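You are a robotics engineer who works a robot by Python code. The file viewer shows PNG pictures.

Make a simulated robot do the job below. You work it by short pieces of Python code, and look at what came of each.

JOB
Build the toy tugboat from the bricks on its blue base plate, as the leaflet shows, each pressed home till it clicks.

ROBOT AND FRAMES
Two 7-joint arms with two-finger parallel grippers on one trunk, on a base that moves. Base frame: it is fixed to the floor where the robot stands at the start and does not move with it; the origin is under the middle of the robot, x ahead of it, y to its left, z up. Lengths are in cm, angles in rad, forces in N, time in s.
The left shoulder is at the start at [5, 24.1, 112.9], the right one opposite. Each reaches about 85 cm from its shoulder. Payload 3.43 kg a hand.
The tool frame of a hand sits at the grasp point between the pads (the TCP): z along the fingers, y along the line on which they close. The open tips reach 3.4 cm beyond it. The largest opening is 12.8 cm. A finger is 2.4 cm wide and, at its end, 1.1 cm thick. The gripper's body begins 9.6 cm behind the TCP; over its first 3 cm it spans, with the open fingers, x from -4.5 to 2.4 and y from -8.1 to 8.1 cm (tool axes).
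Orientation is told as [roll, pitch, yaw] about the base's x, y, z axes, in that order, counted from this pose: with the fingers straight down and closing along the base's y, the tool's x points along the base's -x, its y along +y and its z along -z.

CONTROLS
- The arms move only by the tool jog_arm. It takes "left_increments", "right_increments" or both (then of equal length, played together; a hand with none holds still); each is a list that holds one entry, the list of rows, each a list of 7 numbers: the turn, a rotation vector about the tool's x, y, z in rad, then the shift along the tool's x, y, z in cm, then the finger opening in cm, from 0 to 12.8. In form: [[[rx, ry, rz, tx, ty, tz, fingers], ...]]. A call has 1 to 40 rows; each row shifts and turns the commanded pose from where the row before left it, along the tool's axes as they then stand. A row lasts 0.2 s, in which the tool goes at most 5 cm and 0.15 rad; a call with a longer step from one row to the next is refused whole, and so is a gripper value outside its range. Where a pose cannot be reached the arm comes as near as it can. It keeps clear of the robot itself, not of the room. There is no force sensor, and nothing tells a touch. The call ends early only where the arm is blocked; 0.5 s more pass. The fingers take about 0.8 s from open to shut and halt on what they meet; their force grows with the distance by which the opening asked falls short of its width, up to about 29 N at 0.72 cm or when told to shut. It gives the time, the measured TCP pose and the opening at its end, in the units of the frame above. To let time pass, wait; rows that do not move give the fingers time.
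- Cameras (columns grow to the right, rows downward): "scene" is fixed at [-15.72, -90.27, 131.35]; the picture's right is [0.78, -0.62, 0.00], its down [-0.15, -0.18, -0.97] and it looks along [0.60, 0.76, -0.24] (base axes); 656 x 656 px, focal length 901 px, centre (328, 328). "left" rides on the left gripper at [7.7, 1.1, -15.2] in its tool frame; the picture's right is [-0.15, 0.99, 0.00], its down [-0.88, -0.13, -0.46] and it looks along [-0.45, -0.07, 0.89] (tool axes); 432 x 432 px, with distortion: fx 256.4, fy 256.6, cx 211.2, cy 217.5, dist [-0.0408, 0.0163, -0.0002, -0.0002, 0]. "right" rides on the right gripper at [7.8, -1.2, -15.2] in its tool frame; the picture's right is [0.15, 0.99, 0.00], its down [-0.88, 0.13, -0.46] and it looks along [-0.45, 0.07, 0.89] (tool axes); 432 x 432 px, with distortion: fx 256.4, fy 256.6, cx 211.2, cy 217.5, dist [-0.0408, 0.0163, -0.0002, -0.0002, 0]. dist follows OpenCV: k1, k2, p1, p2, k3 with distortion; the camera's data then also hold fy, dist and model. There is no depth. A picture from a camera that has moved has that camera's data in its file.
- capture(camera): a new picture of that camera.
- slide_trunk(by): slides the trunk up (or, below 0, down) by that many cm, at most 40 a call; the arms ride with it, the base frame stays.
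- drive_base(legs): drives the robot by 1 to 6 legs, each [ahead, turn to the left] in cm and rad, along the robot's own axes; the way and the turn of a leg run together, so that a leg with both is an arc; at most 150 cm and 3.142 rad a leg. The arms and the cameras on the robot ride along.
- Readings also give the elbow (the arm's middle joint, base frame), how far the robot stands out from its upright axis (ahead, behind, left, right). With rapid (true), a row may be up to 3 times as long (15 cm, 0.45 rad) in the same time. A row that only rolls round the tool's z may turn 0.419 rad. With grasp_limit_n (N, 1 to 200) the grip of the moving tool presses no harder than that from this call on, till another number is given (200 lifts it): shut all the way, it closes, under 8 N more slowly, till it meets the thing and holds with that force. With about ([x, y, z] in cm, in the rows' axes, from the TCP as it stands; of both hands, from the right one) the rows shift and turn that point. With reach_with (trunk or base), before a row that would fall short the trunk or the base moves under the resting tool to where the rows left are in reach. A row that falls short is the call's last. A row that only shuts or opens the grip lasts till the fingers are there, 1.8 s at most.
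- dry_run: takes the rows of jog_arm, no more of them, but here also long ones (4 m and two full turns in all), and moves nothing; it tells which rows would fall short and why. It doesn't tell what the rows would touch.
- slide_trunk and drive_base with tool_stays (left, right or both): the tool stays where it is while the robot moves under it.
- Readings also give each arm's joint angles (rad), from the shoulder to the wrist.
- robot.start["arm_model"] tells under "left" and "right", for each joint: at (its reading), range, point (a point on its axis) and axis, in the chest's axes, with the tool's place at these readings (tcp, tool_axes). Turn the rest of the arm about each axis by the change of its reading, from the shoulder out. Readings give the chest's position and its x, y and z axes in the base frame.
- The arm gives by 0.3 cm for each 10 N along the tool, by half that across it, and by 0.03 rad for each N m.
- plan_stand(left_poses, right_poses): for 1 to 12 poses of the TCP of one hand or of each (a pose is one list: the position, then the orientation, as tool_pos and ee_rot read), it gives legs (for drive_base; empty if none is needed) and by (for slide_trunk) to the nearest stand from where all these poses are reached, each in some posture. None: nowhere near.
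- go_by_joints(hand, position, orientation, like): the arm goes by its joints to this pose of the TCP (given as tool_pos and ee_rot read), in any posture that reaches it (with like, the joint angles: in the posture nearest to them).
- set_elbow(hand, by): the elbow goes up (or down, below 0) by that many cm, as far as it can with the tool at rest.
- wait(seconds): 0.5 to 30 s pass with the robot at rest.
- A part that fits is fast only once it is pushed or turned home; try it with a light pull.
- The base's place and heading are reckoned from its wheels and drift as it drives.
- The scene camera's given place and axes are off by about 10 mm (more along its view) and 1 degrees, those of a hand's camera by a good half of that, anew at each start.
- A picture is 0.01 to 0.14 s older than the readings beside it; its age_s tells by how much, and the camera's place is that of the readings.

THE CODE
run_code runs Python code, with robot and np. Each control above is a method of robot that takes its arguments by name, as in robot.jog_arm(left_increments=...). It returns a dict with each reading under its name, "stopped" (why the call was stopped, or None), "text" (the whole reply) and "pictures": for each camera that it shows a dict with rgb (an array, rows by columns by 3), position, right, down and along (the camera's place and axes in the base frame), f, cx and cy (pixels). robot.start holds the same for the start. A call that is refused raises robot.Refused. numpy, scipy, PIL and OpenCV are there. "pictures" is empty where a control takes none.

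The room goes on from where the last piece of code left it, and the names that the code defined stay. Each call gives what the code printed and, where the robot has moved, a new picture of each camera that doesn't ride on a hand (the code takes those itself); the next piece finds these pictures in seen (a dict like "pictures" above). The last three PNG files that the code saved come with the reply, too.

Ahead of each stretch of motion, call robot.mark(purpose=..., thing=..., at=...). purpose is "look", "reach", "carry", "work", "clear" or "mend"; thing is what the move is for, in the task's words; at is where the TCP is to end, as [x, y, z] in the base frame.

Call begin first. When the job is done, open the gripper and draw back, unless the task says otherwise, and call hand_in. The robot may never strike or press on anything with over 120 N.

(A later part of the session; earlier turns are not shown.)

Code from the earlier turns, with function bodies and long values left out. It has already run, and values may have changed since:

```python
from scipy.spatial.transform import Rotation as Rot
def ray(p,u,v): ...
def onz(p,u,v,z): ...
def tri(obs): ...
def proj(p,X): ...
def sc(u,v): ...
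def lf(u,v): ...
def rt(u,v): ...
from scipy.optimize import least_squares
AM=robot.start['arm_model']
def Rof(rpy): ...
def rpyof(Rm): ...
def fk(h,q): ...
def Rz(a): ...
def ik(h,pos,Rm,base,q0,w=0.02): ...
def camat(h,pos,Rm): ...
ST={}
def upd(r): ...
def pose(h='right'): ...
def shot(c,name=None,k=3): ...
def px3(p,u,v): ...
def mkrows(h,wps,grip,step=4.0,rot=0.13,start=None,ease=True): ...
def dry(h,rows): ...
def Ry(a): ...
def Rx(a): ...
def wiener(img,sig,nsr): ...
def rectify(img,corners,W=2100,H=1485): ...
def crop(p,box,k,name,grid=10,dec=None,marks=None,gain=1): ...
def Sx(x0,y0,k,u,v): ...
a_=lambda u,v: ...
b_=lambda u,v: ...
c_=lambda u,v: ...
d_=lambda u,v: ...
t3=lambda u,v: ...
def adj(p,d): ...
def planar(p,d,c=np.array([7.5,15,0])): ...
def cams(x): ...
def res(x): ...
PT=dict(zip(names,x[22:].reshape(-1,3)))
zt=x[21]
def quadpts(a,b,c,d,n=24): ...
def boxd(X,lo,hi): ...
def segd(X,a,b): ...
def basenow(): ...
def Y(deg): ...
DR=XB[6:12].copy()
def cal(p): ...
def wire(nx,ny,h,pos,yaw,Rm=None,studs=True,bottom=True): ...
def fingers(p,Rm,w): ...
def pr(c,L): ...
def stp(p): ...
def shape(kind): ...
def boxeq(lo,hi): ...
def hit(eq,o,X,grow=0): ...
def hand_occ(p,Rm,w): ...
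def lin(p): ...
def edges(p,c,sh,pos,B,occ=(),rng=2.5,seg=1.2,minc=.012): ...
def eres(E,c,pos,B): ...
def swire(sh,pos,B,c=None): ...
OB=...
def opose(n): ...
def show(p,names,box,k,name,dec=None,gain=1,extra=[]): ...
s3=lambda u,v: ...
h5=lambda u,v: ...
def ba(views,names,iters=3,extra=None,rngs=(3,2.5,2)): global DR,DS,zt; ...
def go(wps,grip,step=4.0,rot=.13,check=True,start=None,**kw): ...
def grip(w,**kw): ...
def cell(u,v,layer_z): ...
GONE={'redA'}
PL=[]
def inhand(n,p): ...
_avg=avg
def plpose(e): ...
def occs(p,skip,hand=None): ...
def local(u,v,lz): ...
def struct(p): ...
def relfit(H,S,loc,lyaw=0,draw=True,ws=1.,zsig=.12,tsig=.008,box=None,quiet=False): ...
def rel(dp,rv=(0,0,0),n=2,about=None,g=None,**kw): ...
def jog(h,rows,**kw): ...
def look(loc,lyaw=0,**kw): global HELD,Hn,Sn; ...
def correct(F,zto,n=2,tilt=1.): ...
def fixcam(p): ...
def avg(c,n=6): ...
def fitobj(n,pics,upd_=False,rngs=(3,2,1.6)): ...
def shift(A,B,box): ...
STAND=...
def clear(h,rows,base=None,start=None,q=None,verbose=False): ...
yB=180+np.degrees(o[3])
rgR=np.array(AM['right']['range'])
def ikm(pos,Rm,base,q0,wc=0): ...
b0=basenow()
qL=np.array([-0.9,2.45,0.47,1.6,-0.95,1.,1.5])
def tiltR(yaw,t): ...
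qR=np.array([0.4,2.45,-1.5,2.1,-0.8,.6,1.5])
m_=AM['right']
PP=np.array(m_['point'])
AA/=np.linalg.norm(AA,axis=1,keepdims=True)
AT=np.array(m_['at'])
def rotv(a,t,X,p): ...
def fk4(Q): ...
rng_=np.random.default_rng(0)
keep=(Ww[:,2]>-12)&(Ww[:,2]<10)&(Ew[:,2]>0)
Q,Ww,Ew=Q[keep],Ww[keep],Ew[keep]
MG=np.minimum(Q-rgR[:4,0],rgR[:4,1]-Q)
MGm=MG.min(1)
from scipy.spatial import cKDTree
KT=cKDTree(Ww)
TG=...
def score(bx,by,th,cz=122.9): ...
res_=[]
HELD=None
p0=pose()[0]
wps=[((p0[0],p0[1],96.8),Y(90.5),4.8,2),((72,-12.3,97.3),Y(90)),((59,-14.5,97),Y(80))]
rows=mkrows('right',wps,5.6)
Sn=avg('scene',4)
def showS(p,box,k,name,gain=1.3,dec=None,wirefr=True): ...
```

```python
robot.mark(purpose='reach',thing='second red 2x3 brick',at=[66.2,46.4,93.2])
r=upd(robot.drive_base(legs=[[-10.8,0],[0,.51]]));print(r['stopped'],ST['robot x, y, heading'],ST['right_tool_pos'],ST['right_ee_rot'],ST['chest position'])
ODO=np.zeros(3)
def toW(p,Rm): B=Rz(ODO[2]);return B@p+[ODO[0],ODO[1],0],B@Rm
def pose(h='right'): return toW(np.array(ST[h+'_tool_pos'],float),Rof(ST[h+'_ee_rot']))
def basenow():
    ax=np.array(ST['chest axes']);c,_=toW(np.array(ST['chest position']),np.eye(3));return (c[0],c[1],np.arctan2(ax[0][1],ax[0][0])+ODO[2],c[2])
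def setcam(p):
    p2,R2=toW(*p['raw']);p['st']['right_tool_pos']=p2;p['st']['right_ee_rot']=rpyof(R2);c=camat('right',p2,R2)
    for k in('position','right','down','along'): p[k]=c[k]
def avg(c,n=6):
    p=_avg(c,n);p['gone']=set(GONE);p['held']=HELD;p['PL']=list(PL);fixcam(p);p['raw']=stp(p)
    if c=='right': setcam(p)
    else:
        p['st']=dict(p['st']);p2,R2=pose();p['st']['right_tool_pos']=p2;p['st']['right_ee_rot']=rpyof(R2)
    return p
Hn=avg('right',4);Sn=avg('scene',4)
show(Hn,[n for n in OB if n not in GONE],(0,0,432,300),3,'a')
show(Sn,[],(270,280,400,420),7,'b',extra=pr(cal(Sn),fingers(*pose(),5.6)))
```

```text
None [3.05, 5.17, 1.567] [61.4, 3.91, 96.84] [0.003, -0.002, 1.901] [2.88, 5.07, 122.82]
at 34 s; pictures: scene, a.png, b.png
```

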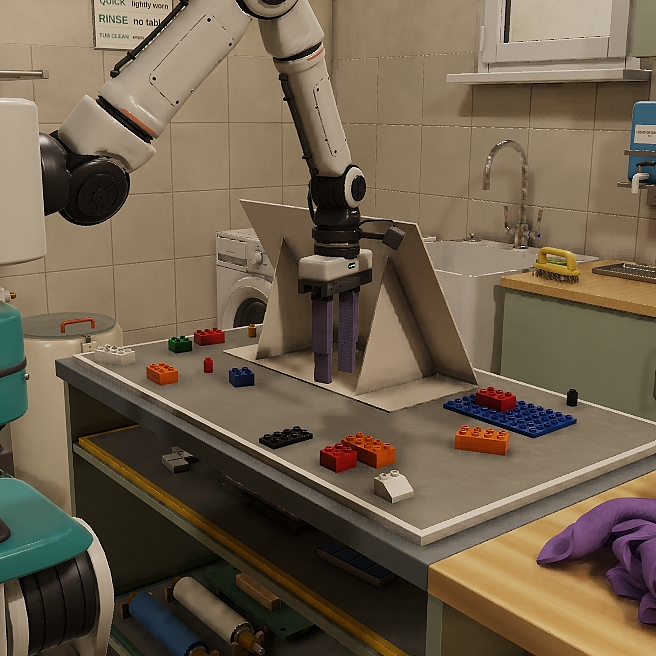

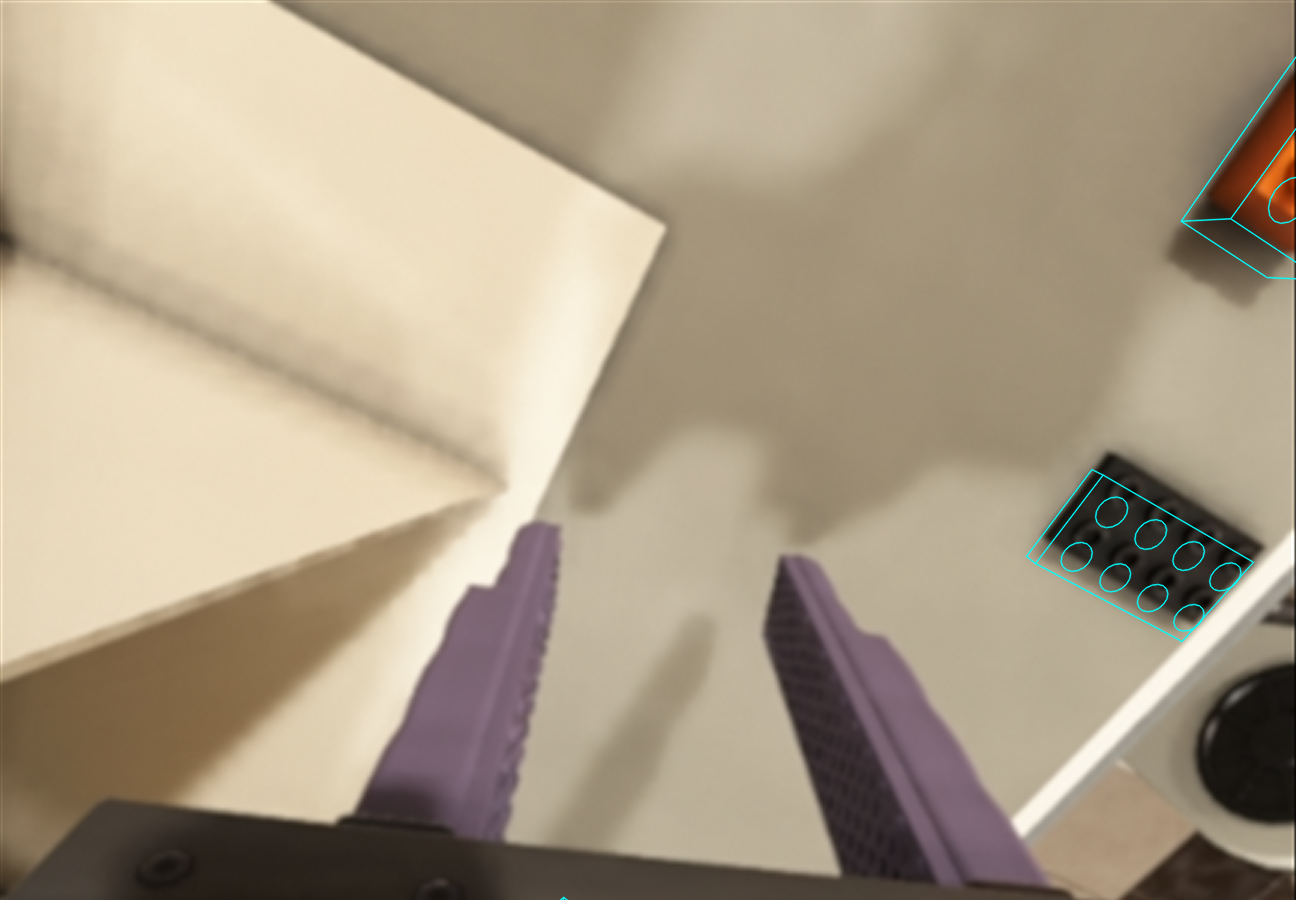

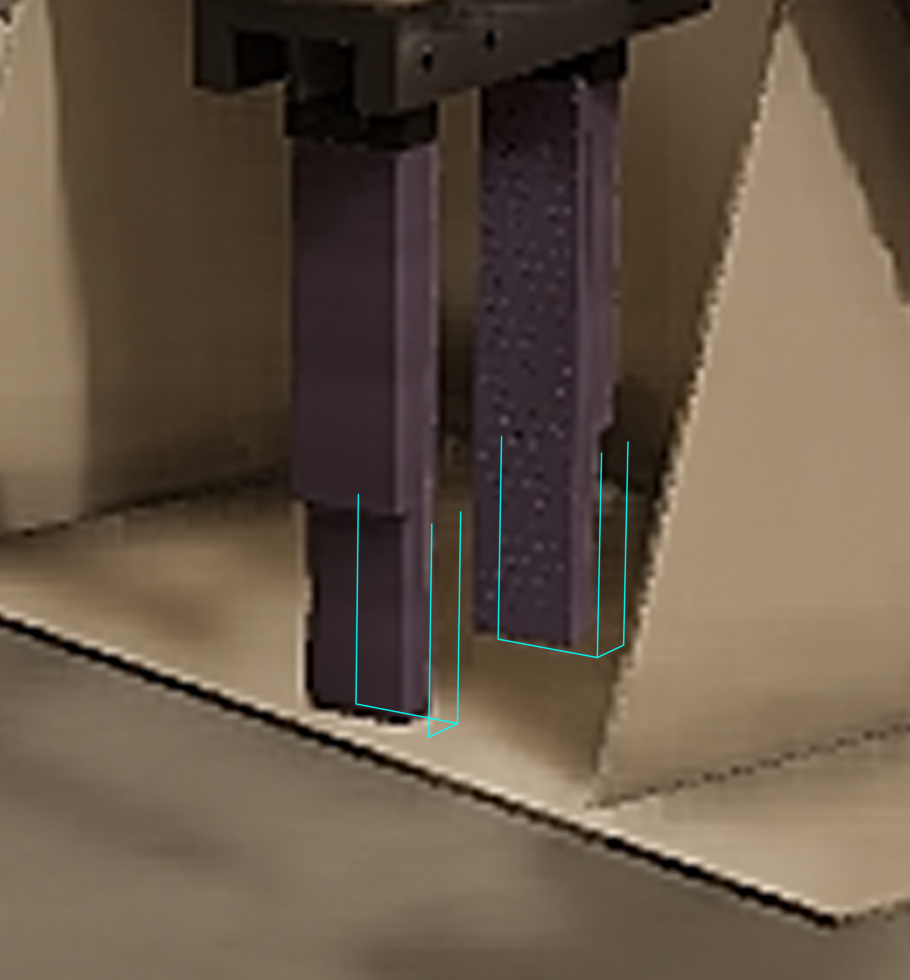

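```python
def register(pics,names,pts=(),rngs=(4,2.5,2),sig=(.7,.7,.02),fitobjs=False):
    """refit ODO from hand pictures; pts: (picture, world point, pixel)"""
    global ODO
    O0=ODO.copy();cb=np.array(ST['chest position'])*[1,1,0]
    def odo(x):
        w0=Rz(O0[2])@cb+[O0[0],O0[1],0];th=O0[2]+x[2];t=w0+[x[0],x[1],0]-Rz(th)@cb;return np.array([t[0],t[1],th])
    def cam(p,x,k):
        o=odo(x);B=Rz(o[2]);pp,Rm=p['raw'];return adj(adj(camat('right',B@pp+[o[0],o[1],0],B@Rm),DR),x[3+6*k:9+6*k])
    x=np.zeros(3+6*len(pics))
    for rng in ([None] if pts else [])+list(rngs):
        ED=[]
        if rng:
            for k,p in enumerate(pics):
                for n in names:
                    if n in p['gone']: continue
                    ED.append((k,*opose(n),edges(p,cam(p,x,k),OB[n][0],*opose(n),occs(p,n),rng=rng),n))
        def f(x):
            cs=[cam(p,x,k) for k,p in enumerate(pics)]
            r=[eres(E,cs[k],pos,B)/.7 for k,pos,B,E,n in ED]+[x[:3]/sig,x[3:]/np.tile([.07]*3+[.0015]*3,len(pics))]
            for p,X,uv in pts: r.append((proj(cs[[i for i,q in enumerate(pics) if q is p][0]],X)[0]-uv)/1.)
            return np.concatenate(r)
        x=least_squares(f,x,loss='soft_l1',x_scale='jac').x
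        ODO=odo(x)
        for p in pics: setcam(p)
    print('ODO',ODO.round(4).tolist(),'d',x[:3].round(3).tolist(),[(n,len(E),round(float(np.sqrt((eres(E,cam(pics[k],x,k),pos,B)**2).mean())),2)) for k,pos,B,E,n in ED if E])
bp_,bB_=opose('blackp')
register([Hn],['blackp','orA'],[(Hn,PT['baseFR'],(667/3,228/3)),(Hn,PT['supR'],(508/3,488/3)),(Hn,bp_+bB_@[3.19,-1.59,.3],(1108/3,452/3))])
REG=[Hn]
show(Hn,[n for n in OB if n not in GONE],(0,0,432,300),3,'a',extra=[proj(cal(Hn),PT[k])[0] for k in('baseFR','supR')])
print(pose()[0],basenow())
def clear(h,rows,base=None,start=None,q=None,verbose=False):
    p,Rm=start if start else pose(h);q=np.array(ST[h+'_joint angles']) if q is None else q;base=base or basenow();out=[]
    rg=np.array(AM[h]['range'])
    for r in rows:
        p=p+Rm@np.array(r[3:6]);Rm=Rm@Rot.from_rotvec(r[:3]).as_matrix();w=max(r[6],3.2)/2+1.7;wb=max(6.8,w)
        X=(STAND-p)@Rm
        q,e,pts=ik(h,p,Rm,base,q,w=.1)
        mg=np.minimum(q-rg[:,0],rg[:,1]-q)
        out.append([boxd(X,(-1.2,-w,-9.6),(1.2,w,3.4)),boxd(X,(-4.5,-wb,-15),(2.4,wb,-9.6)),boxd(X,(2,-4,-19),(11,2,-13)),segd(X,np.array([0,0,-15.]),np.array([0,0,-24.]))-3.8,segd(STAND,pts[3],pts[5])-3.8,-e])
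        if verbose: print(p.round(1),np.round(out[-1],1),q.round(2),'lim',mg.argmin()+1,mg.min().round(2),'elb',pts[3].round(0))
    out=np.array(out)
    print('clear fingers,body,cam,wrist,forearm,-ikerr',out.min(0),'at',out.argmin(0),'q_end',q,'elb',pts[3])
    return q
o=OB['redB']
wps=[((61.8,10,96),Y(100),5.2,3),((60.5,19,96.3),Y(103),5.2,3),((56.5,32,97.3),Y(115)),((55,44,97.5),Y(140)),((62,47,97.5),Y(yB))]
rows=mkrows('right',wps,5.6);print(len(rows),dry('right',rows));q=clear('right',rows,verbose=True)
st=(np.array(wps[-1][0]),wps[-1][1])
rows2=mkrows('right',[((o[1],o[2],96.3),Y(yB)),((o[1],o[2],93.2),Y(yB))],5.6,step=2,start=st);clear('right',rows2,start=st,q=q,verbose=True)
```

```text
ODO [-0.0258, -0.0132, 0.0141] d [-0.098, 0.027, 0.014] [('blackp', 14, 0.28), ('orA', 3, 0.29)]
[61.31  4.76 96.84] (np.float64(2.782443763208534), np.float64(5.0968960718669925), np.float64(1.5804843822371866), np.float64(122.82))
16 every row is in reach
[61.7  7.7 96.2] [ 2.1  2.5  1.2  3.7  4.8 -0. ] [ 0.31  2.51 -1.7   2.05 -0.51  0.49  1.68] lim 2 0.05 elb [ 47.   3. 145.]
[61.8 10.6 96. ] [ 4.6  2.6  1.8  3.6  4.6 -0. ] [ 0.22  2.48 -1.6   2.05 -0.46  0.47  1.8 ] lim 2 0.08 elb [ 47.   5. 146.]
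[61.5 13.5 96.1] [ 7.5  2.8  1.8  3.8  4.8 -0. ] [ 0.15  2.47 -1.49  2.06 -0.46  0.47  1.86] lim 2 0.09 elb [ 48.   7. 146.]
[61.  16.4 96.2] [ 8.1  3.1  2.1  4.3  5.3 -0. ] [ 0.08  2.47 -1.38  2.06 -0.45  0.47  1.92] lim 2 0.1 elb [ 48.   9. 146.]
[60.4 19.6 96.3] [ 8.5  3.5  2.4  4.9  5.8 -0. ] [ 0.    2.47 -1.26  2.06 -0.44  0.47  1.98] lim 2 0.1 elb [ 48.  11. 146.]
[59.3 23.3 96.6] [ 6.5  4.2  2.8  5.9  6.9 -0. ] [-0.08  2.48 -1.12  2.05 -0.44  0.48  2.03] lim 2 0.09 elb [ 47.  13. 146.]
[57.8 27.2 97. ] [ 5.3  5.2  3.6  7.3  8.3 -0. ] [-0.16  2.49 -0.97  2.04 -0.43  0.5   2.08] lim 2 0.07 elb [ 47.  15. 146.]
[56.7 31.1 97.3] [ 5.7  6.   4.2  8.3  9.4 -0. ] [-0.25  2.5  -0.83  2.   -0.43  0.54  2.12] lim 2 0.06 elb [ 46.  18. 146.]
[56.  35.1 97.4] [ 8.3  6.6  3.8  8.9 10.  -0. ] [-0.33  2.49 -0.69  1.92 -0.44  0.59  2.1 ] lim 2 0.07 elb [ 47.  20. 145.]
[55.4 39.4 97.4] [12.2  7.5  3.4  9.4 10.4 -0. ] [-0.42  2.48 -0.55  1.81 -0.46  0.65  2.06] lim 2 0.09 elb [ 47.  22. 144.]
[55.1 42.8 97.5] [13.9 10.2  3.  10.2 11.2 -0. ] [-0.5   2.46 -0.43  1.71 -0.47  0.71  1.99] lim 2 0.1 elb [ 47.  23. 143.]
[55.1 44.5 97.5] [15.1 11.9  2.9 10.7 11.6 -0. ] [-0.54  2.44 -0.37  1.65 -0.5   0.75  1.9 ] lim 2 0.12 elb [ 47.  24. 142.]
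[55.8 45.5 97.5] [15.4 12.2  3.1 10.4 11.4 -0. ] [-0.57  2.41 -0.32  1.59 -0.54  0.8   1.78] lim 2 0.16 elb [ 48.  24. 141.]
[57.3 46.3 97.5] [14.5 11.2  2.1  9.4 10.5 -0. ] [-0.59  2.36 -0.28  1.51 -0.57  0.85  1.64] lim 2 0.21 elb [ 49.  24. 140.]
[59.4 46.8 97.5] [12.6  9.   2.6  8.   9.2 -0. ] [-0.62  2.3  -0.24  1.42 -0.6   0.91  1.48] lim 2 0.26 elb [ 50.  24. 138.]
[62.  47.  97.5] [10.   6.1  4.2  6.3  7.6 -0. ] [-0.65  2.25 -0.2   1.31 -0.63  0.97  1.31] lim 2 0.32 elb [ 51.  24. 137.]
clear fingers,body,cam,wrist,forearm,-ikerr [ 2.13  2.53  1.24  3.6   4.6  -0.  ] at [ 0  0  0  1  1 15] q_end [-0.65  2.25 -0.2   1.31 -0.63  0.97  1.31] elb [ 51.15  23.74 136.77]
[64.6 46.6 97.2] [ 7.9  4.   4.1  4.5  5.8 -0. ] [-0.69  2.2  -0.18  1.21 -0.63  1.01  1.24] lim 2 0.36 elb [ 52.  24. 135.]
[66.1 46.4 96.6] [ 6.9  3.   4.1  3.7  4.7 -0. ] [-0.74  2.18 -0.16  1.15 -0.62  1.02  1.2 ] lim 2 0.39 elb [ 52.  24. 134.]
[66.2 46.4 95.4] [ 7.3  3.4  4.   3.6  3.9 -0. ] [-0.78  2.17 -0.14  1.14 -0.61  1.01  1.19] lim 1 0.37 elb [ 52.  24. 134.]
[66.2 46.4 93.2] [ 8.4  4.5  3.8  3.6  2.9 -0. ] [-0.85  2.16 -0.1   1.12 -0.61  0.97  1.18] lim 1 0.3 elb [ 53.  25. 133.]
clear fingers,body,cam,wrist,forearm,-ikerr [ 6.89  2.99  3.78  3.62  2.86 -0.  ] at [1 1 3 2 3 0] q_end [-0.85  2.16 -0.1   1.12 -0.61  0.97  1.18] elb [ 52.65  24.67 132.5 ]
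at 34 s; pictures: scene, a.png
```

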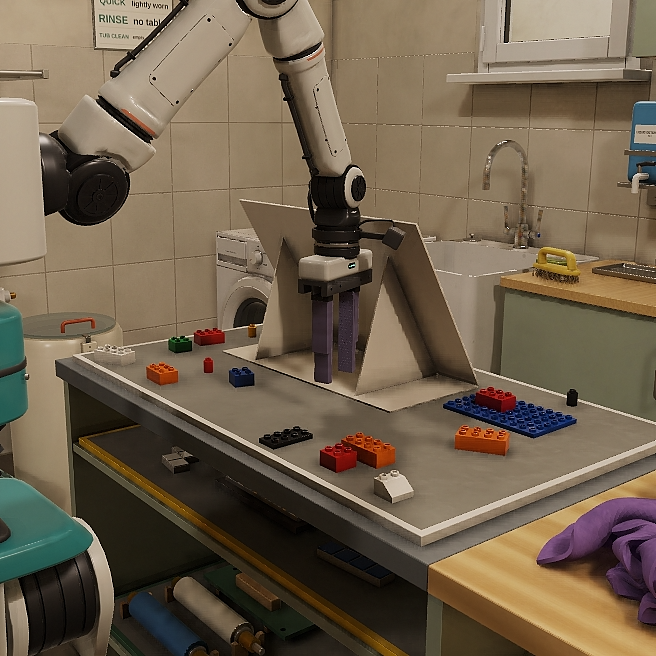

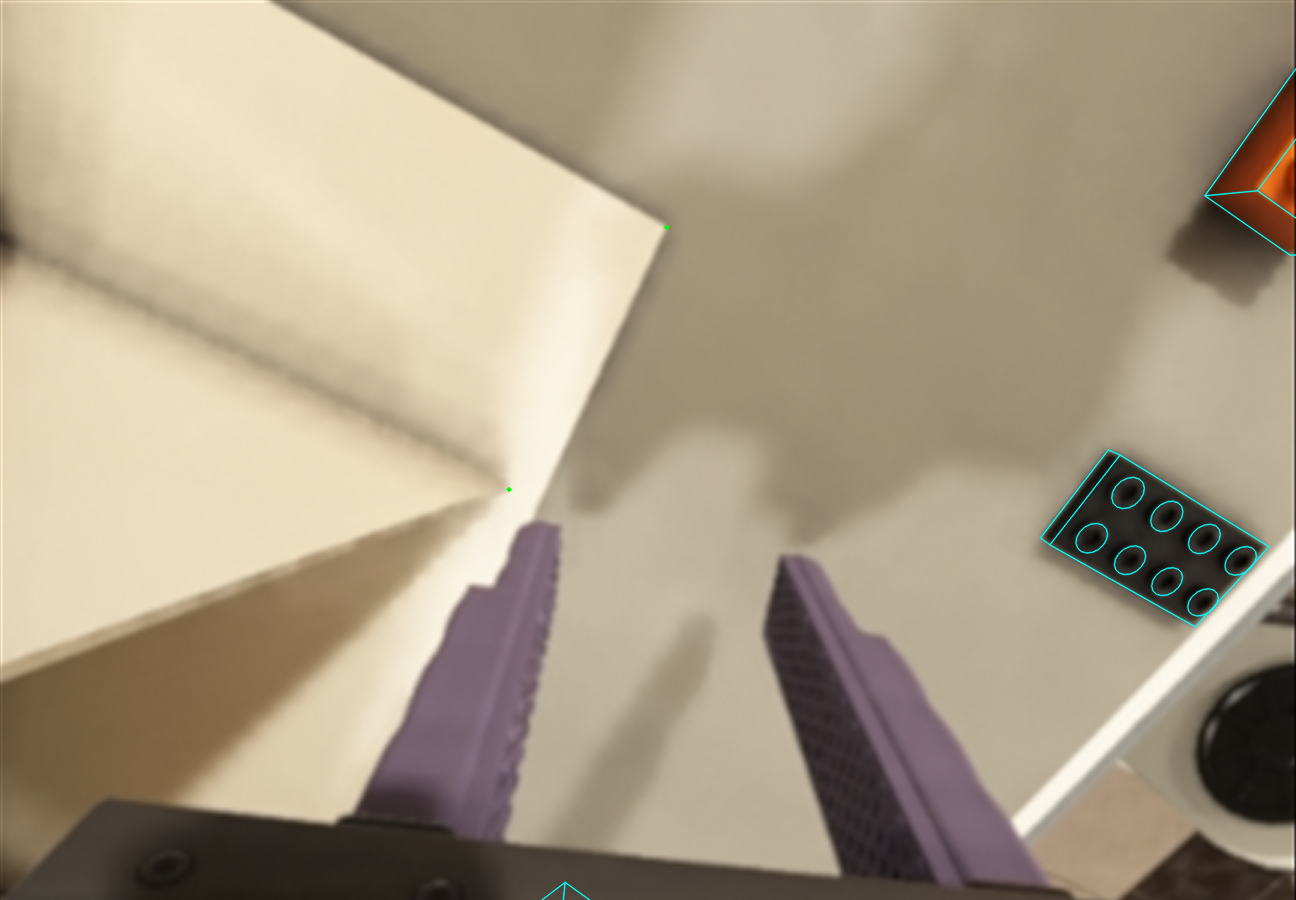

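```python
wps=[((61.6,10,96.2),Y(95),5.2,3),((60.5,19,96.5),Y(97),5.2,3),((56.5,32,97.5),Y(112)),((55,44.5,97.5),Y(138)),((62.5,47,97.5),Y(yB))]
rows=mkrows('right',wps,5.6);q=clear('right',rows)
go(wps,5.6)
Hn=avg('right',4);Sn=avg('scene',3);REG.append(Hn)
register(REG,['blackp','orA','redB','green','brown'])
show(Hn,[n for n in OB if n not in GONE],(60,0,380,280),4,'a',dec=(1,.01))
fitobj('redB',[Hn]);fitobj('green',[Hn]);fitobj('brown',[Hn]);
```

```text
clear fingers,body,cam,wrist,forearm,-ikerr [ 1.76  2.61  1.6   3.81  4.87 -0.  ] at [0 0 0 1 1 0] q_end [-0.67  2.25 -0.2   1.29 -0.62  0.97  1.29] elb [ 51.16  23.87 136.62]
t 37.4 [63.3, 46.2, 97.67] [0.001, -0.002, 2.997] grip 5.56 elb [53.38, 21.57, 134.25] q [-0.651, 2.126, -0.049, 1.272, -0.829, 1.063, 1.389]
   err [0.12 0.07 0.17] [-1.  2. -3.] mrad
ODO [-0.0685, -0.3662, 0.0206] d [-0.076, -0.335, 0.007] [('blackp', 14, 0.3), ('orA', 3, 0.41), ('redB', 16, 0.36), ('green', 13, 0.52), ('brown', 12, 1.17)]
redB [66.25 46.47] -8.59 [(16, 0.41)]
green [59.32 44.99] -5.88 [(12, 0.25)]
brown [75.08 45.45] -3.04 [(16, 0.22)]
at 37 s; pictures: scene, a.png
```

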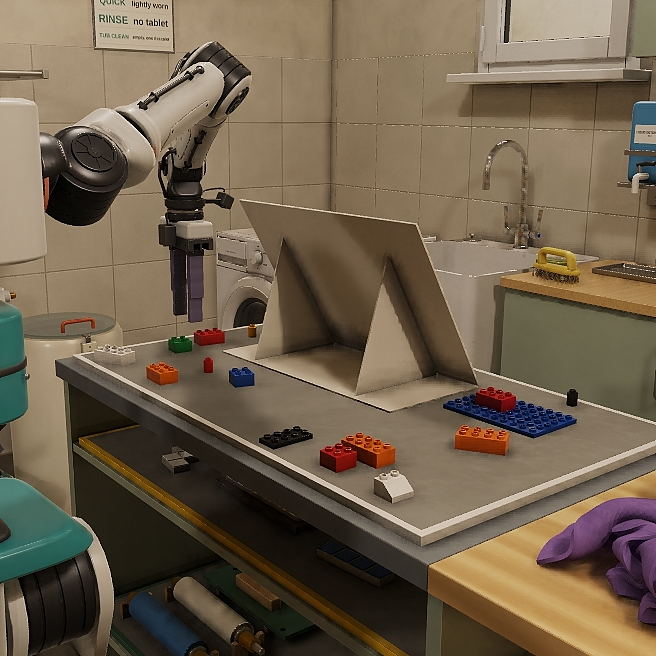

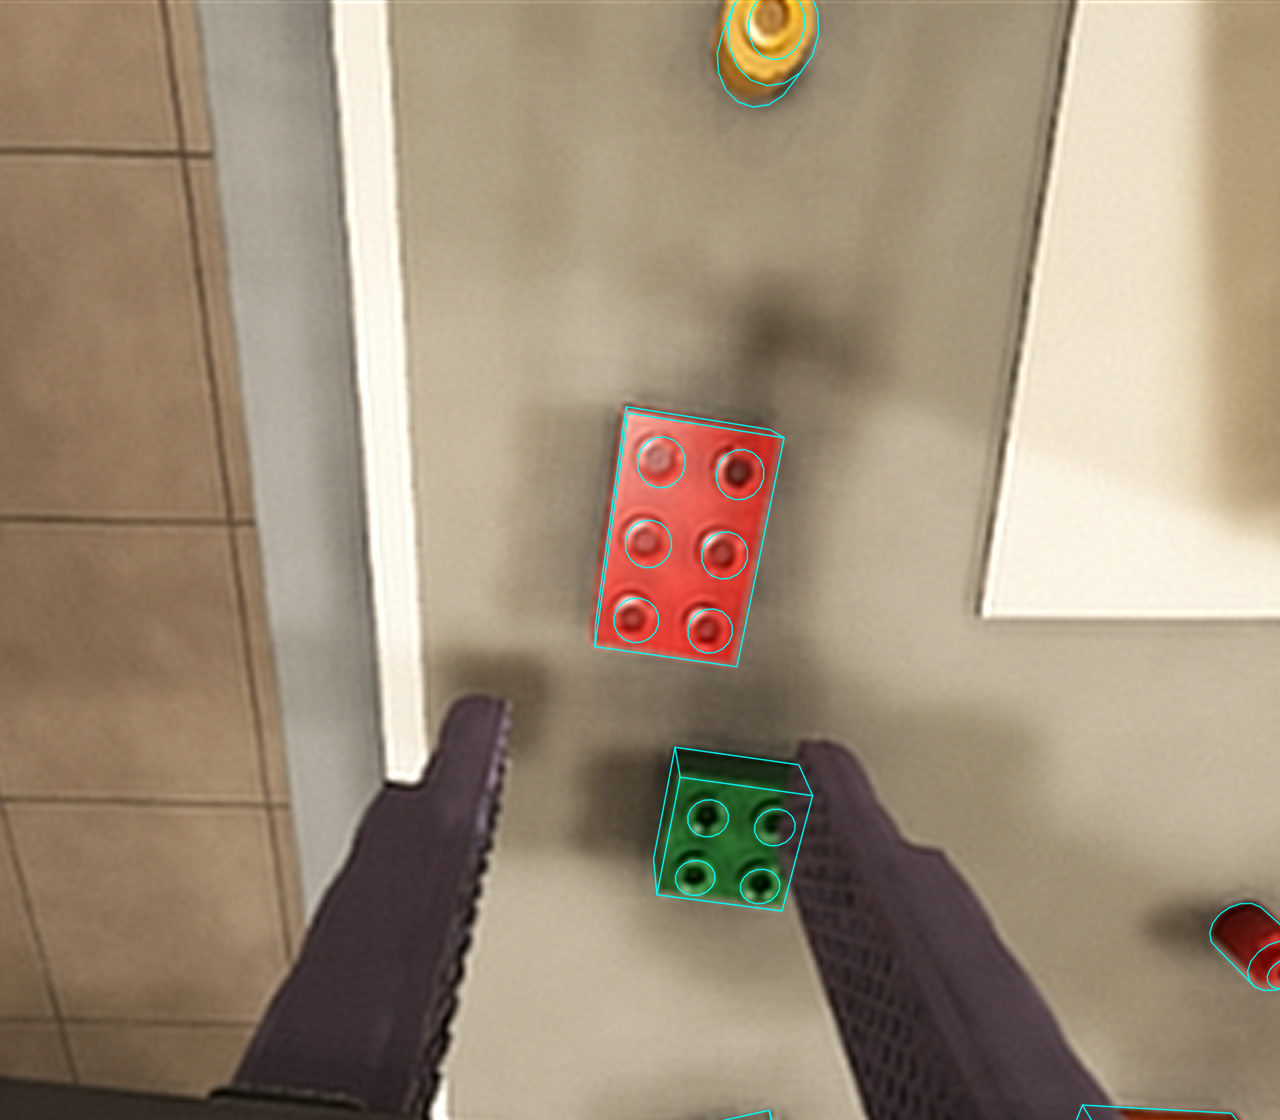

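```python
fitobj('redB',[Hn,Sn],True);fitobj('green',[Hn,Sn],True);fitobj('brown',[Hn,Sn],True)
def pickpose(n,yaw,tip=.75,off=(0.08,-.1)):
    Rg=Y(yaw);return np.array([OB[n][1],OB[n][2],zt+tip+3.4])-Rg@[off[0],off[1],0],Rg
def mark(purpose,thing,at):
    robot.mark(purpose=purpose,thing=thing,at=[round(float(v),1) for v in Rz(-ODO[2])@(np.array(at)-[ODO[0],ODO[1],0])])
def pick(n,yaw,w=5.4,tip=.75,off=(0.08,-.1),minclear=1.5,close=True,zv=3):
    global HELD,Hg,Sg
    pg,Rg=pickpose(n,yaw,tip,off);wps=[(pg+[0,0,zv],Rg,w,2.5),(pg,Rg,w,1.5)]
    if pose()[0][2]<pg[2]+zv+.3 and np.linalg.norm((pose()[0]-pg)[:2])<.8: wps=wps[1:]
    clear('right',mkrows('right',wps,w))
    go(wps,w)
    Hg=avg('right',4)
    if close: closeon(n)
def closeon(n):
    global HELD,Hg
    fitobj(n,[Hg],True);pp,Rm=stp(Hg);pos,B=opose(n);t=Rm.T@(pos-pp);print('in hand before closing',t)
    grip(0)
    t[1]=-.1;Bh=Rm.T@B
    if OB[n][0]['kind']!='round':
        a=np.arctan2(Bh[1,0],Bh[0,0]);da=a-np.round(a/(np.pi/2))*np.pi/2;Bh=Rz(-da)@Bh;print('squared by',np.degrees(da).round(2))
    HELD=(OB[n][0],t,Bh);GONE.add(n)
    H=avg('right',3);pp,Rm=stp(H);crop(H,(135,100,305,270),4,'g',marks=swire(HELD[0],pp+Rm@t,Rm@Bh,cal(H)),dec=(1,.01))
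yB=180+np.degrees(OB['redB'][3])
pg,Rg=pickpose('redB',yB);clear('right',mkrows('right',[(pg+[0,0,3],Rg,5.4,2.5),(pg,Rg,5.4,1.5)],5.4),verbose=True)
```

```text
redB [66.25 46.47] -8.47 [(16, 0.41), (19, 0.2)]
green [59.31 45.02] -6.19 [(14, 0.3), (18, 0.26)]
brown [75.08 45.45] -0.79 [(16, 0.22), (14, 0.52)]
[65.1 46.6 96.9] [ 7.6  3.7  4.1  4.2  5.2 -0. ] [-0.7   2.09 -0.03  1.18 -0.82  1.09  1.32] lim 1 0.46 elb [ 54.  22. 133.]
[66.2 46.4 96. ] [ 7.2  3.3  3.8  3.6  4.  -0. ] [-0.75  2.07 -0.01  1.13 -0.81  1.08  1.3 ] lim 1 0.41 elb [ 54.  22. 132.]
[66.2 46.4 94.7] [ 7.8  4.   3.7  3.6  3.3 -0. ] [-0.79  2.07  0.01  1.13 -0.8   1.06  1.29] lim 1 0.36 elb [ 54.  23. 132.]
[66.2 46.4 93.2] [ 8.5  4.7  3.5  3.6  2.6 -0. ] [-0.85  2.07  0.03  1.12 -0.79  1.03  1.28] lim 1 0.3 elb [ 54.  23. 131.]
clear fingers,body,cam,wrist,forearm,-ikerr [ 7.2   3.33  3.53  3.6   2.56 -0.  ] at [1 1 3 1 3 0] q_end [-0.85  2.07  0.03  1.12 -0.79  1.03  1.28] elb [ 53.79  23.04 131.11]
at 37 s; pictures: none, as the robot has not moved
```

```python
pick('redB',yB)
print(HELD[1])
tg=cell(6,2.5,0);yP=90+np.degrees(OB['plate'][3])
def hoverpose(loc,yaw,h=1.1,lyaw=None):
    P0,B0=opose('plate');Rg=Y(yaw);t=HELD[1];return P0+B0@loc+[0,0,h]-Rg@t,Rg
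loc=local(6,2.5,0);ph,Rh=hoverpose(loc,yP,2.6)
p0=pose()[0]
wps=[((p0[0]-.3,p0[1]+.2,96.6),Y(yB),0,2),((61,47.2,97.5),Y(170)),((55,44,97.5),Y(135)),((56.5,32,97.5),Y(110)),((60.5,19,96.5),Y(95)),((61.8,9,96),Y(90),0,3),((62,-2,96.3),Y(90),0,3),((65,-11,97.3),Y(90)),((72,-16,97.3),Y(yP)),(ph,Rh,0,3)]
rows=mkrows('right',wps,0);print(len(rows),dry('right',rows));clear('right',rows,verbose=True)
```

```text
clear fingers,body,cam,wrist,forearm,-ikerr [ 7.2   3.33  3.53  3.6   2.56 -0.  ] at [1 1 3 1 3 0] q_end [-0.85  2.07  0.03  1.12 -0.79  1.03  1.28] elb [ 53.79  23.04 131.11]
t 38.7 [67.13, 45.34, 93.09] [-0.003, 0.003, 2.981] grip 5.35 elb [54.53, 22.13, 131.24] q [-0.843, 2.065, 0.028, 1.124, -0.791, 1.018, 1.281]
   err [-0.05 -0.03 -0.06] [ 3. -3.  8.] mrad
redB [66.32 46.45] -7.47 [(21, 0.24)]
in hand before closing [ 0.17 -0.26  4.15]
t 39.9 [67.15, 45.33, 93.09] [-0.003, 0.003, 2.981] grip 3.06 elb [54.53, 22.13, 131.24] q [-0.841, 2.065, 0.026, 1.124, -0.791, 1.018, 1.279]
squared by -0.57
[ 0.17 -0.1   4.15]
29 every row is in reach
[66.  46.4 95.4] [ 7.9  3.7  3.8  3.7  3.7 -0. ] [-0.76  2.08 -0.01  1.14 -0.8   1.06  1.29] lim 1 0.39 elb [ 54.  22. 132.]
[65.6 46.6 96.8] [ 7.7  3.5  4.   4.   4.9 -0. ] [-0.72  2.09 -0.03  1.15 -0.8   1.09  1.32] lim 1 0.44 elb [ 54.  22. 133.]
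[61.3 47.2 97.5] [11.   7.   3.8  6.9  8.  -0. ] [-0.63  2.15 -0.08  1.32 -0.82  1.03  1.46] lim 2 0.42 elb [ 53.  22. 135.]
[59.2 47.1 97.5] [13.   9.4  2.6  8.3  9.4 -0. ] [-0.6   2.19 -0.12  1.4  -0.8   0.99  1.63] lim 2 0.37 elb [ 52.  22. 136.]
[57.5 46.6 97.5] [14.5 11.2  2.1  9.5 10.5 -0. ] [-0.57  2.23 -0.16  1.48 -0.78  0.94  1.78] lim 2 0.33 elb [ 51.  22. 138.]
[56.2 46.  97.5] [15.4 12.1  3.1 10.3 11.3 -0. ] [-0.54  2.27 -0.21  1.55 -0.76  0.89  1.93] lim 2 0.29 elb [ 51.  22. 139.]
[55.3 45.  97.5] [15.3 12.   3.  10.7 11.6 -0. ] [-0.51  2.31 -0.26  1.61 -0.73  0.85  2.06] lim 2 0.26 elb [ 50.  22. 140.]
[55.  44.  97.5] [14.7 10.9  3.1 10.6 11.6 -0. ] [-0.47  2.33 -0.32  1.66 -0.7   0.81  2.17] lim 2 0.23 elb [ 49.  22. 141.]
[55.2 41.7 97.5] [13.5  8.6  3.7  9.9 10.9 -0. ] [-0.41  2.36 -0.42  1.74 -0.68  0.76  2.26] lim 2 0.21 elb [ 49.  21. 142.]
[55.6 37.9 97.5] [10.7  6.8  4.2  9.3 10.3 -0. ] [-0.31  2.39 -0.57  1.84 -0.65  0.69  2.32] lim 2 0.18 elb [ 49.  19. 143.]
[56.2 33.7 97.5] [ 7.7  6.2  4.7  8.7  9.8 -0. ] [-0.21  2.42 -0.73  1.94 -0.63  0.63  2.35] lim 2 0.14 elb [ 48.  17. 144.]
[57.  30.  97.4] [ 6.5  5.7  4.9  8.1  9.2 -0. ] [-0.13  2.44 -0.87  2.01 -0.61  0.58  2.35] lim 2 0.12 elb [ 48.  15. 145.]
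[58.2 26.2 97.2] [ 6.4  4.8  4.4  6.9  8.  -0. ] [-0.05  2.45 -1.02  2.04 -0.6   0.55  2.32] lim 2 0.12 elb [ 48.  13. 146.]
[59.6 22.4 96.8] [ 8.1  4.   3.9  5.6  6.7 -0. ] [ 0.03  2.45 -1.17  2.05 -0.59  0.53  2.27] lim 2 0.12 elb [ 48.  11. 146.]
[60.5 18.9 96.5] [ 9.3  3.5  3.8  4.7  5.8 -0. ] [ 0.1   2.45 -1.3   2.05 -0.58  0.51  2.23] lim 2 0.11 elb [ 48.   9. 145.]
[61.  15.9 96.3] [ 9.   3.2  3.6  4.3  5.3 -0. ] [ 0.17  2.46 -1.41  2.06 -0.58  0.5   2.17] lim 2 0.1 elb [ 48.   7. 145.]
[61.5 13.1 96.1] [ 6.7  3.   3.5  3.9  4.9 -0. ] [ 0.23  2.47 -1.52  2.05 -0.58  0.5   2.12] lim 2 0.09 elb [ 48.   5. 145.]
[61.7 10.3 96. ] [ 4.   2.9  3.5  3.7  4.7 -0. ] [ 0.29  2.49 -1.62  2.05 -0.58  0.5   2.06] lim 2 0.08 elb [ 47.   4. 145.]
[61.8  7.5 96. ] [ 2.   2.6  3.5  3.6  4.6 -0. ] [ 0.36  2.51 -1.71  2.04 -0.59  0.51  2.  ] lim 2 0.06 elb [ 47.   2. 145.]
[61.9  4.7 96.1] [ 1.9  2.6  3.5  3.6  4.7 -0. ] [ 0.32  2.52 -1.8   2.03 -0.4   0.48  1.76] lim 2 0.05 elb [ 47.   3. 145.]
[61.9  1.9 96.1] [ 3.3  2.6  3.5  3.6  4.7 -0. ] [ 0.3   2.52 -1.89  2.   -0.23  0.47  1.54] lim 2 0.05 elb [ 47.   3. 146.]
[62.  -1.2 96.3] [ 6.   2.7  3.5  3.7  4.8 -0. ] [ 0.32  2.52 -1.98  1.97 -0.13  0.49  1.37] lim 2 0.05 elb [ 47.   2. 145.]
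[62.4 -4.7 96.6] [ 8.   2.2  5.2  3.6  4.9 -0. ] [ 0.36  2.52 -2.09  1.9  -0.07  0.53  1.24] lim 2 0.05 elb [ 46.   1. 145.]
[63.7 -8.6 97.1] [ 8.3  1.9  8.3  4.6  6.  -0. ] [ 0.45  2.52 -2.19  1.78 -0.09  0.61  1.17] lim 2 0.05 elb [ 46.  -1. 144.]
[ 65.6 -11.8  97.3] [ 9.6  4.9 11.3  6.3  7.6 -0. ] [ 0.53  2.49 -2.26  1.64 -0.1   0.7   1.12] lim 2 0.07 elb [ 47.  -3. 143.]
[ 68.7 -14.7  97.3] [11.3  7.8 14.2  8.5  9.6 -0. ] [ 0.64  2.44 -2.33  1.42 -0.1   0.81  1.09] lim 2 0.13 elb [ 48.  -4. 140.]
[ 72.1 -16.   97.3] [12.4  9.1 15.6  9.8 10.4 -0. ] [ 0.73  2.36 -2.38  1.21 -0.1   0.92  1.09] lim 3 0.18 elb [ 50.  -5. 138.]
[ 75.1 -16.   97. ] [12.5  9.2 15.7 10.2  9.9 -0. ] [ 0.81  2.28 -2.42  1.04 -0.1   1.01  1.11] lim 3 0.14 elb [ 51.  -4. 135.]
[ 77.9 -16.   96.4] [12.5  9.2 15.9 10.8  8.9 -0. ] [ 0.94  2.2  -2.5   0.83 -0.11  1.1   1.12] lim 3 0.06 elb [ 53.  -4. 132.]
clear fingers,body,cam,wrist,forearm,-ikerr [ 1.92  1.88  2.1   3.57  3.73 -0.  ] at [19 23  4 22  0 19] q_end [ 0.94  2.2  -2.5   0.83 -0.11  1.1   1.12] elb [ 52.78  -4.27 131.76]
at 40 s; pictures: scene, g.png
```

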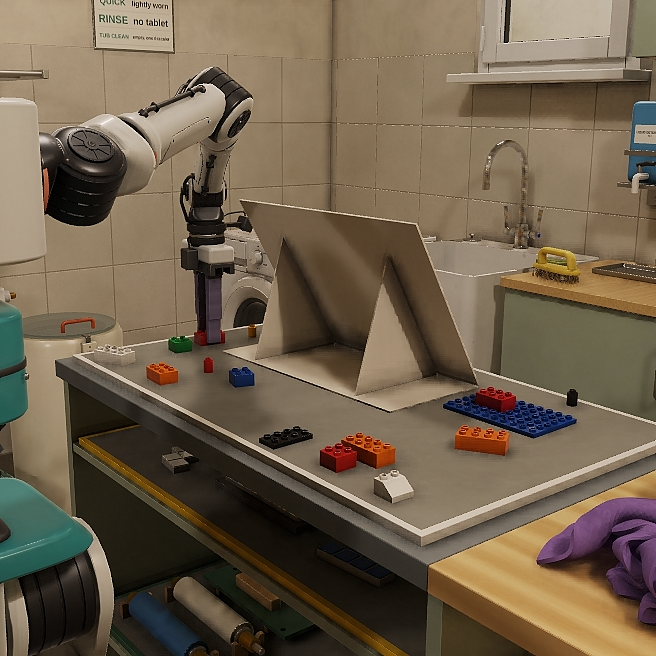

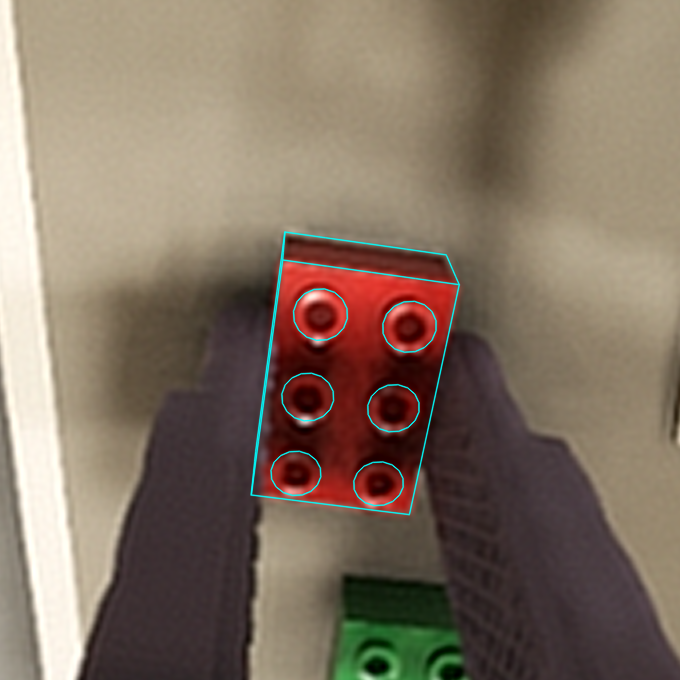

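```python
def corridor_back(y=90): return [((55,44,97.5),Y(y+45)),((56.5,32,97.5),Y(y+20)),((60.5,19,96.6),Y(y+5)),((62,9,95.6),Y(y),0,3),((62.6,-2,95.6),Y(y),0,3),((64.5,-11,96.6),Y(y),0,3)]
ph,Rh=hoverpose(loc+[0,-.6,0],yP,1.2)
wps=[((p0[0]-.3,p0[1]+.2,96.6),Y(yB),0,2),((61,47.2,97.5),Y(170))]+corridor_back()+[((71,-16.8,97),Y(yP)),(ph,Rh,0,2.5)]
rows=mkrows('right',wps,0);clear('right',rows)
mark('carry','second red 2x3 brick',ph-[0,-.6,1.2])
go(wps,0)
def look(loc,lyaw=0,**kw):
    global HELD,Hn,Sn
    Hn=avg('right',4);Sn=avg('scene',3);kw.setdefault('tsig',.003);kw.setdefault('zsig',.06)
    return relfit(Hn,Sn,loc,lyaw,**kw)
if np.linalg.norm(pose()[0]-ph)<1.5:
    LY=np.round(np.arctan2(*((pose()[1]@HELD[2])[[1,0],0]))/(np.pi/2))*np.pi/2;print(LY)
    F=look(loc,LY)
```

```text
clear fingers,body,cam,wrist,forearm,-ikerr [ 1.55  2.    2.26  2.98  3.76 -0.  ] at [18 22  4 21  0 20] q_end [ 1.03  2.21 -2.52  0.79 -0.19  1.1   1.15] elb [ 52.63  -5.27 130.42]
t 46.4 [77.38, -17.65, 95.37] [0.0, 0.004, 1.567] grip 3.06 elb [52.32, -6.54, 130.92] q [1.03, 2.239, -2.449, 0.822, -0.274, 1.096, 1.183]
   err [-0.21  0.14  0.38] [-4. -0. -1.] mrad
-1.5707963267948966
offset [-0.141 -0.642  1.419] rot deg [-0.18  0.16 -0.5 ] | cam [ 0.093 -0.141 -0.047] [-0.4 -0.3 -5.1] inhand d [-0.01  -0.001  0.022] [-0.2  1.1  3. ] bias [-0.21  0.  ]
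   edges [(22, 0.3), (5, 0.27)] held 22 0.34 scene 15 0.53
at 46 s; pictures: scene, fit.png
```

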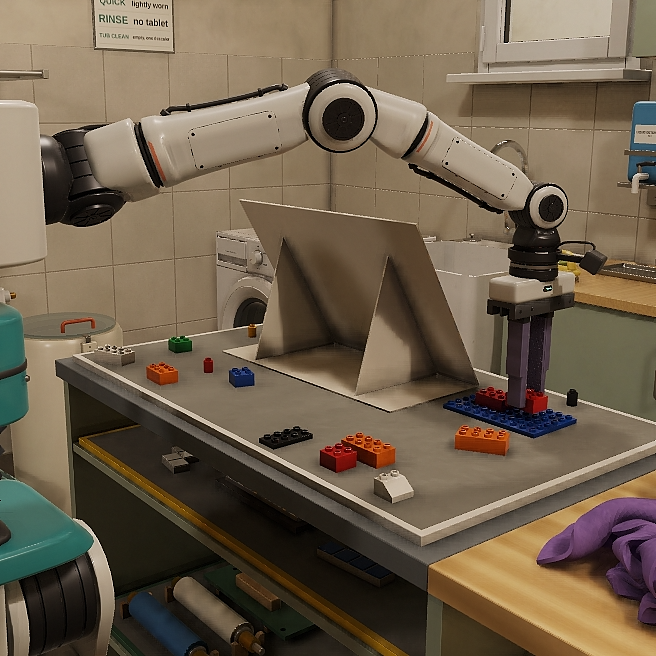

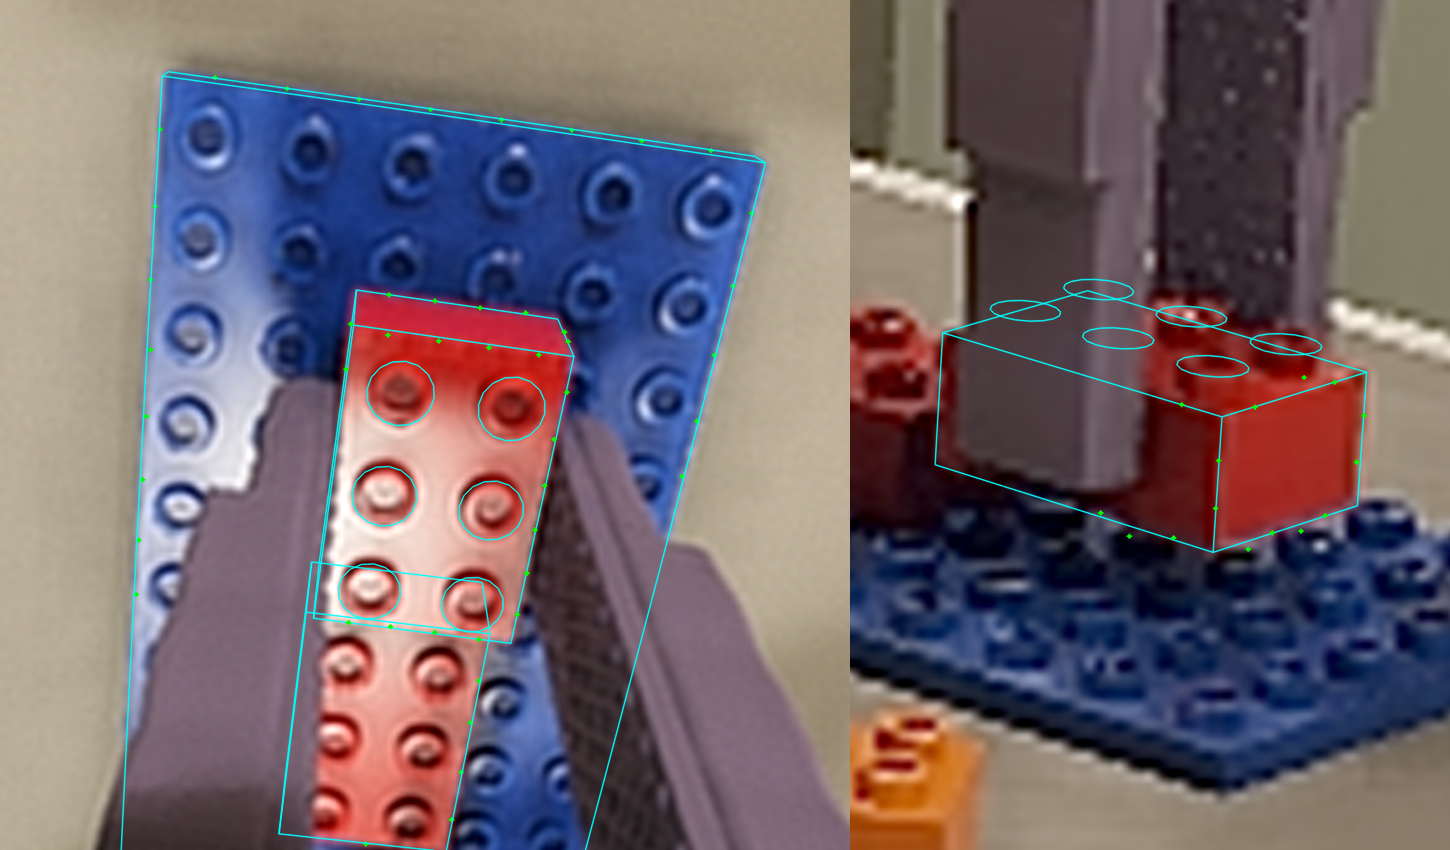

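```python
HELD=F['held']
F['d']=F['d']+[0,.03,0]
correct(F,0.6)
F=look(loc,LY)
```

```text
t 47.2 [77.47, -17.28, 94.42] [-0.004, 0.001, 1.574] grip 3.06 elb [51.69, -7.49, 129.96] q [1.089, 2.255, -2.407, 0.826, -0.375, 1.087, 1.223]
   moved [ 0.08  0.37 -0.95] asked [ 0.12  0.6  -0.82] turned [ 3. -4.  7.] asked [ 3. -3.  9.]
offset [-0.036 -0.198  0.544] rot deg [ 0.03 -0.09  0.38] | cam [ 0.115 -0.092 -0.049] [-0.7 -0.6 -1.4] inhand d [ 0.02   0.005 -0.005] [ 0.2 -0.5 -6.4] bias [-0.22 -0.04]
   edges [(22, 0.23), (5, 0.28)] held 20 0.32 scene 14 0.56
at 47 s; pictures: scene, fit.png
```

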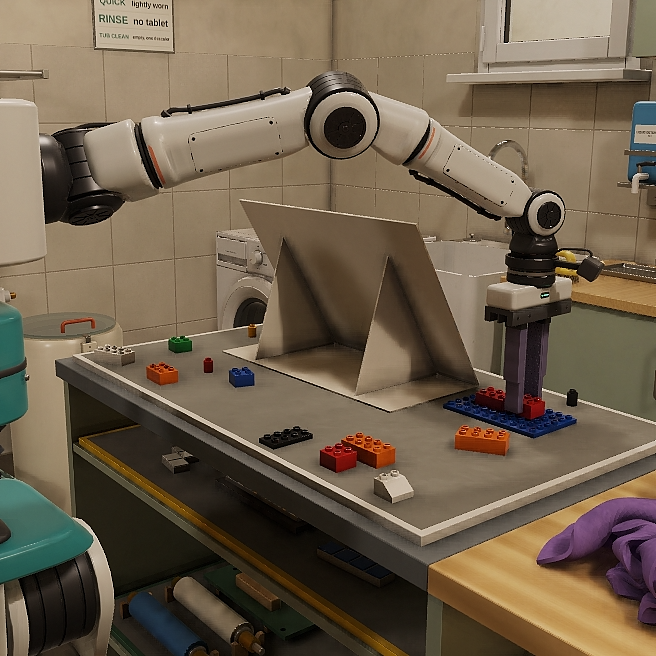

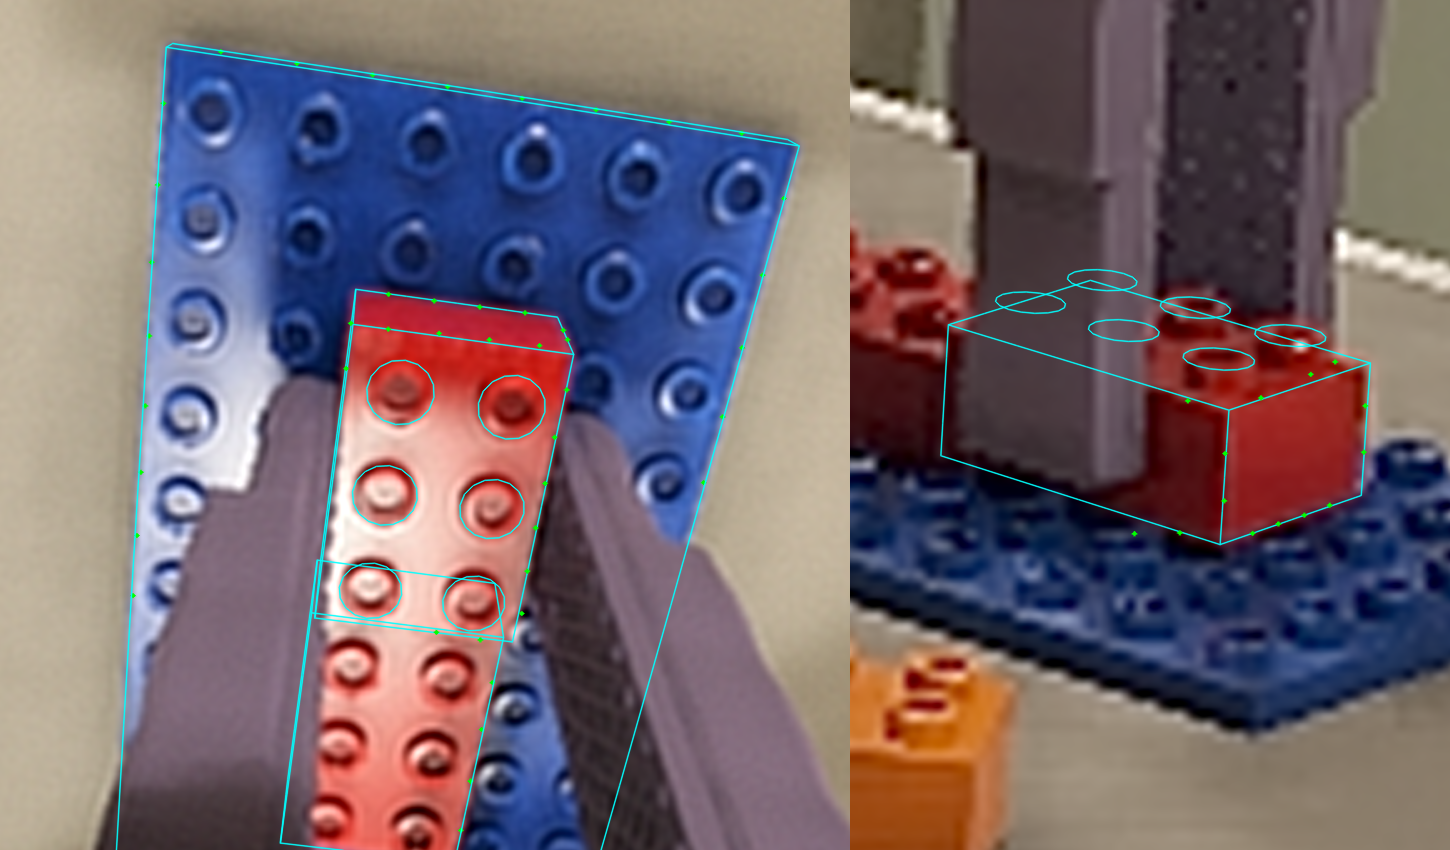

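```python
def press(F,over=1.3,lat=1.,yawgain=1.):
    global OVER
    B0=opose('plate')[1];p,Rm=pose();d=-B0@(F['d']*[lat,lat,0]);rv=Rm.T@np.array([0,0,-F['rv'][2]*yawgain]);dz=F['d'][2]+over
    rows=[[*map(float,rv),*map(float,Rm.T@d),0]] if np.linalg.norm(d)>.03 else []
    if np.linalg.norm(d)>.1: rows.append([0]*7)
    n=int(np.ceil(dz/.4))
    rows+=[[0,0,0,*map(float,Rm.T@[0,0,-dz/n]),0]]*n
    jog('right',rows);OVER=over;print('   sank',round(p[2]-pose()[0][2],2),'expected',round(F['d'][2],2))
mark('work','second red 2x3 brick',pose()[0]+[0,.2,-.55])
press(F,1.3,yawgain=.5)
F=look(loc,LY,zsig=.1);fitobj('plate',[Sn]);
```

```text
t 48.8 [77.49, -17.06, 93.82] [-0.006, 0.002, 1.572] grip 3.06 elb [51.39, -8.18, 128.74] q [1.176, 2.276, -2.354, 0.798, -0.52, 1.114, 1.276]
   sank 0.6 expected 0.54
offset [-0.003 -0.042  0.035] rot deg [-0.02 -0.18 -0.38] | cam [ 0.091 -0.063  0.081] [ -0.   -0.6 -12.9] inhand d [0.026 0.013 0.018] [ 0.6 -0.3 -5.6] bias [-0.17 -0.19]
   edges [(21, 0.28), (5, 0.32)] held 22 0.24 scene 18 0.81
plate [ 77.88 -13.66] 1.49 [(41, 0.18)]
at 49 s; pictures: scene, fit.png
```

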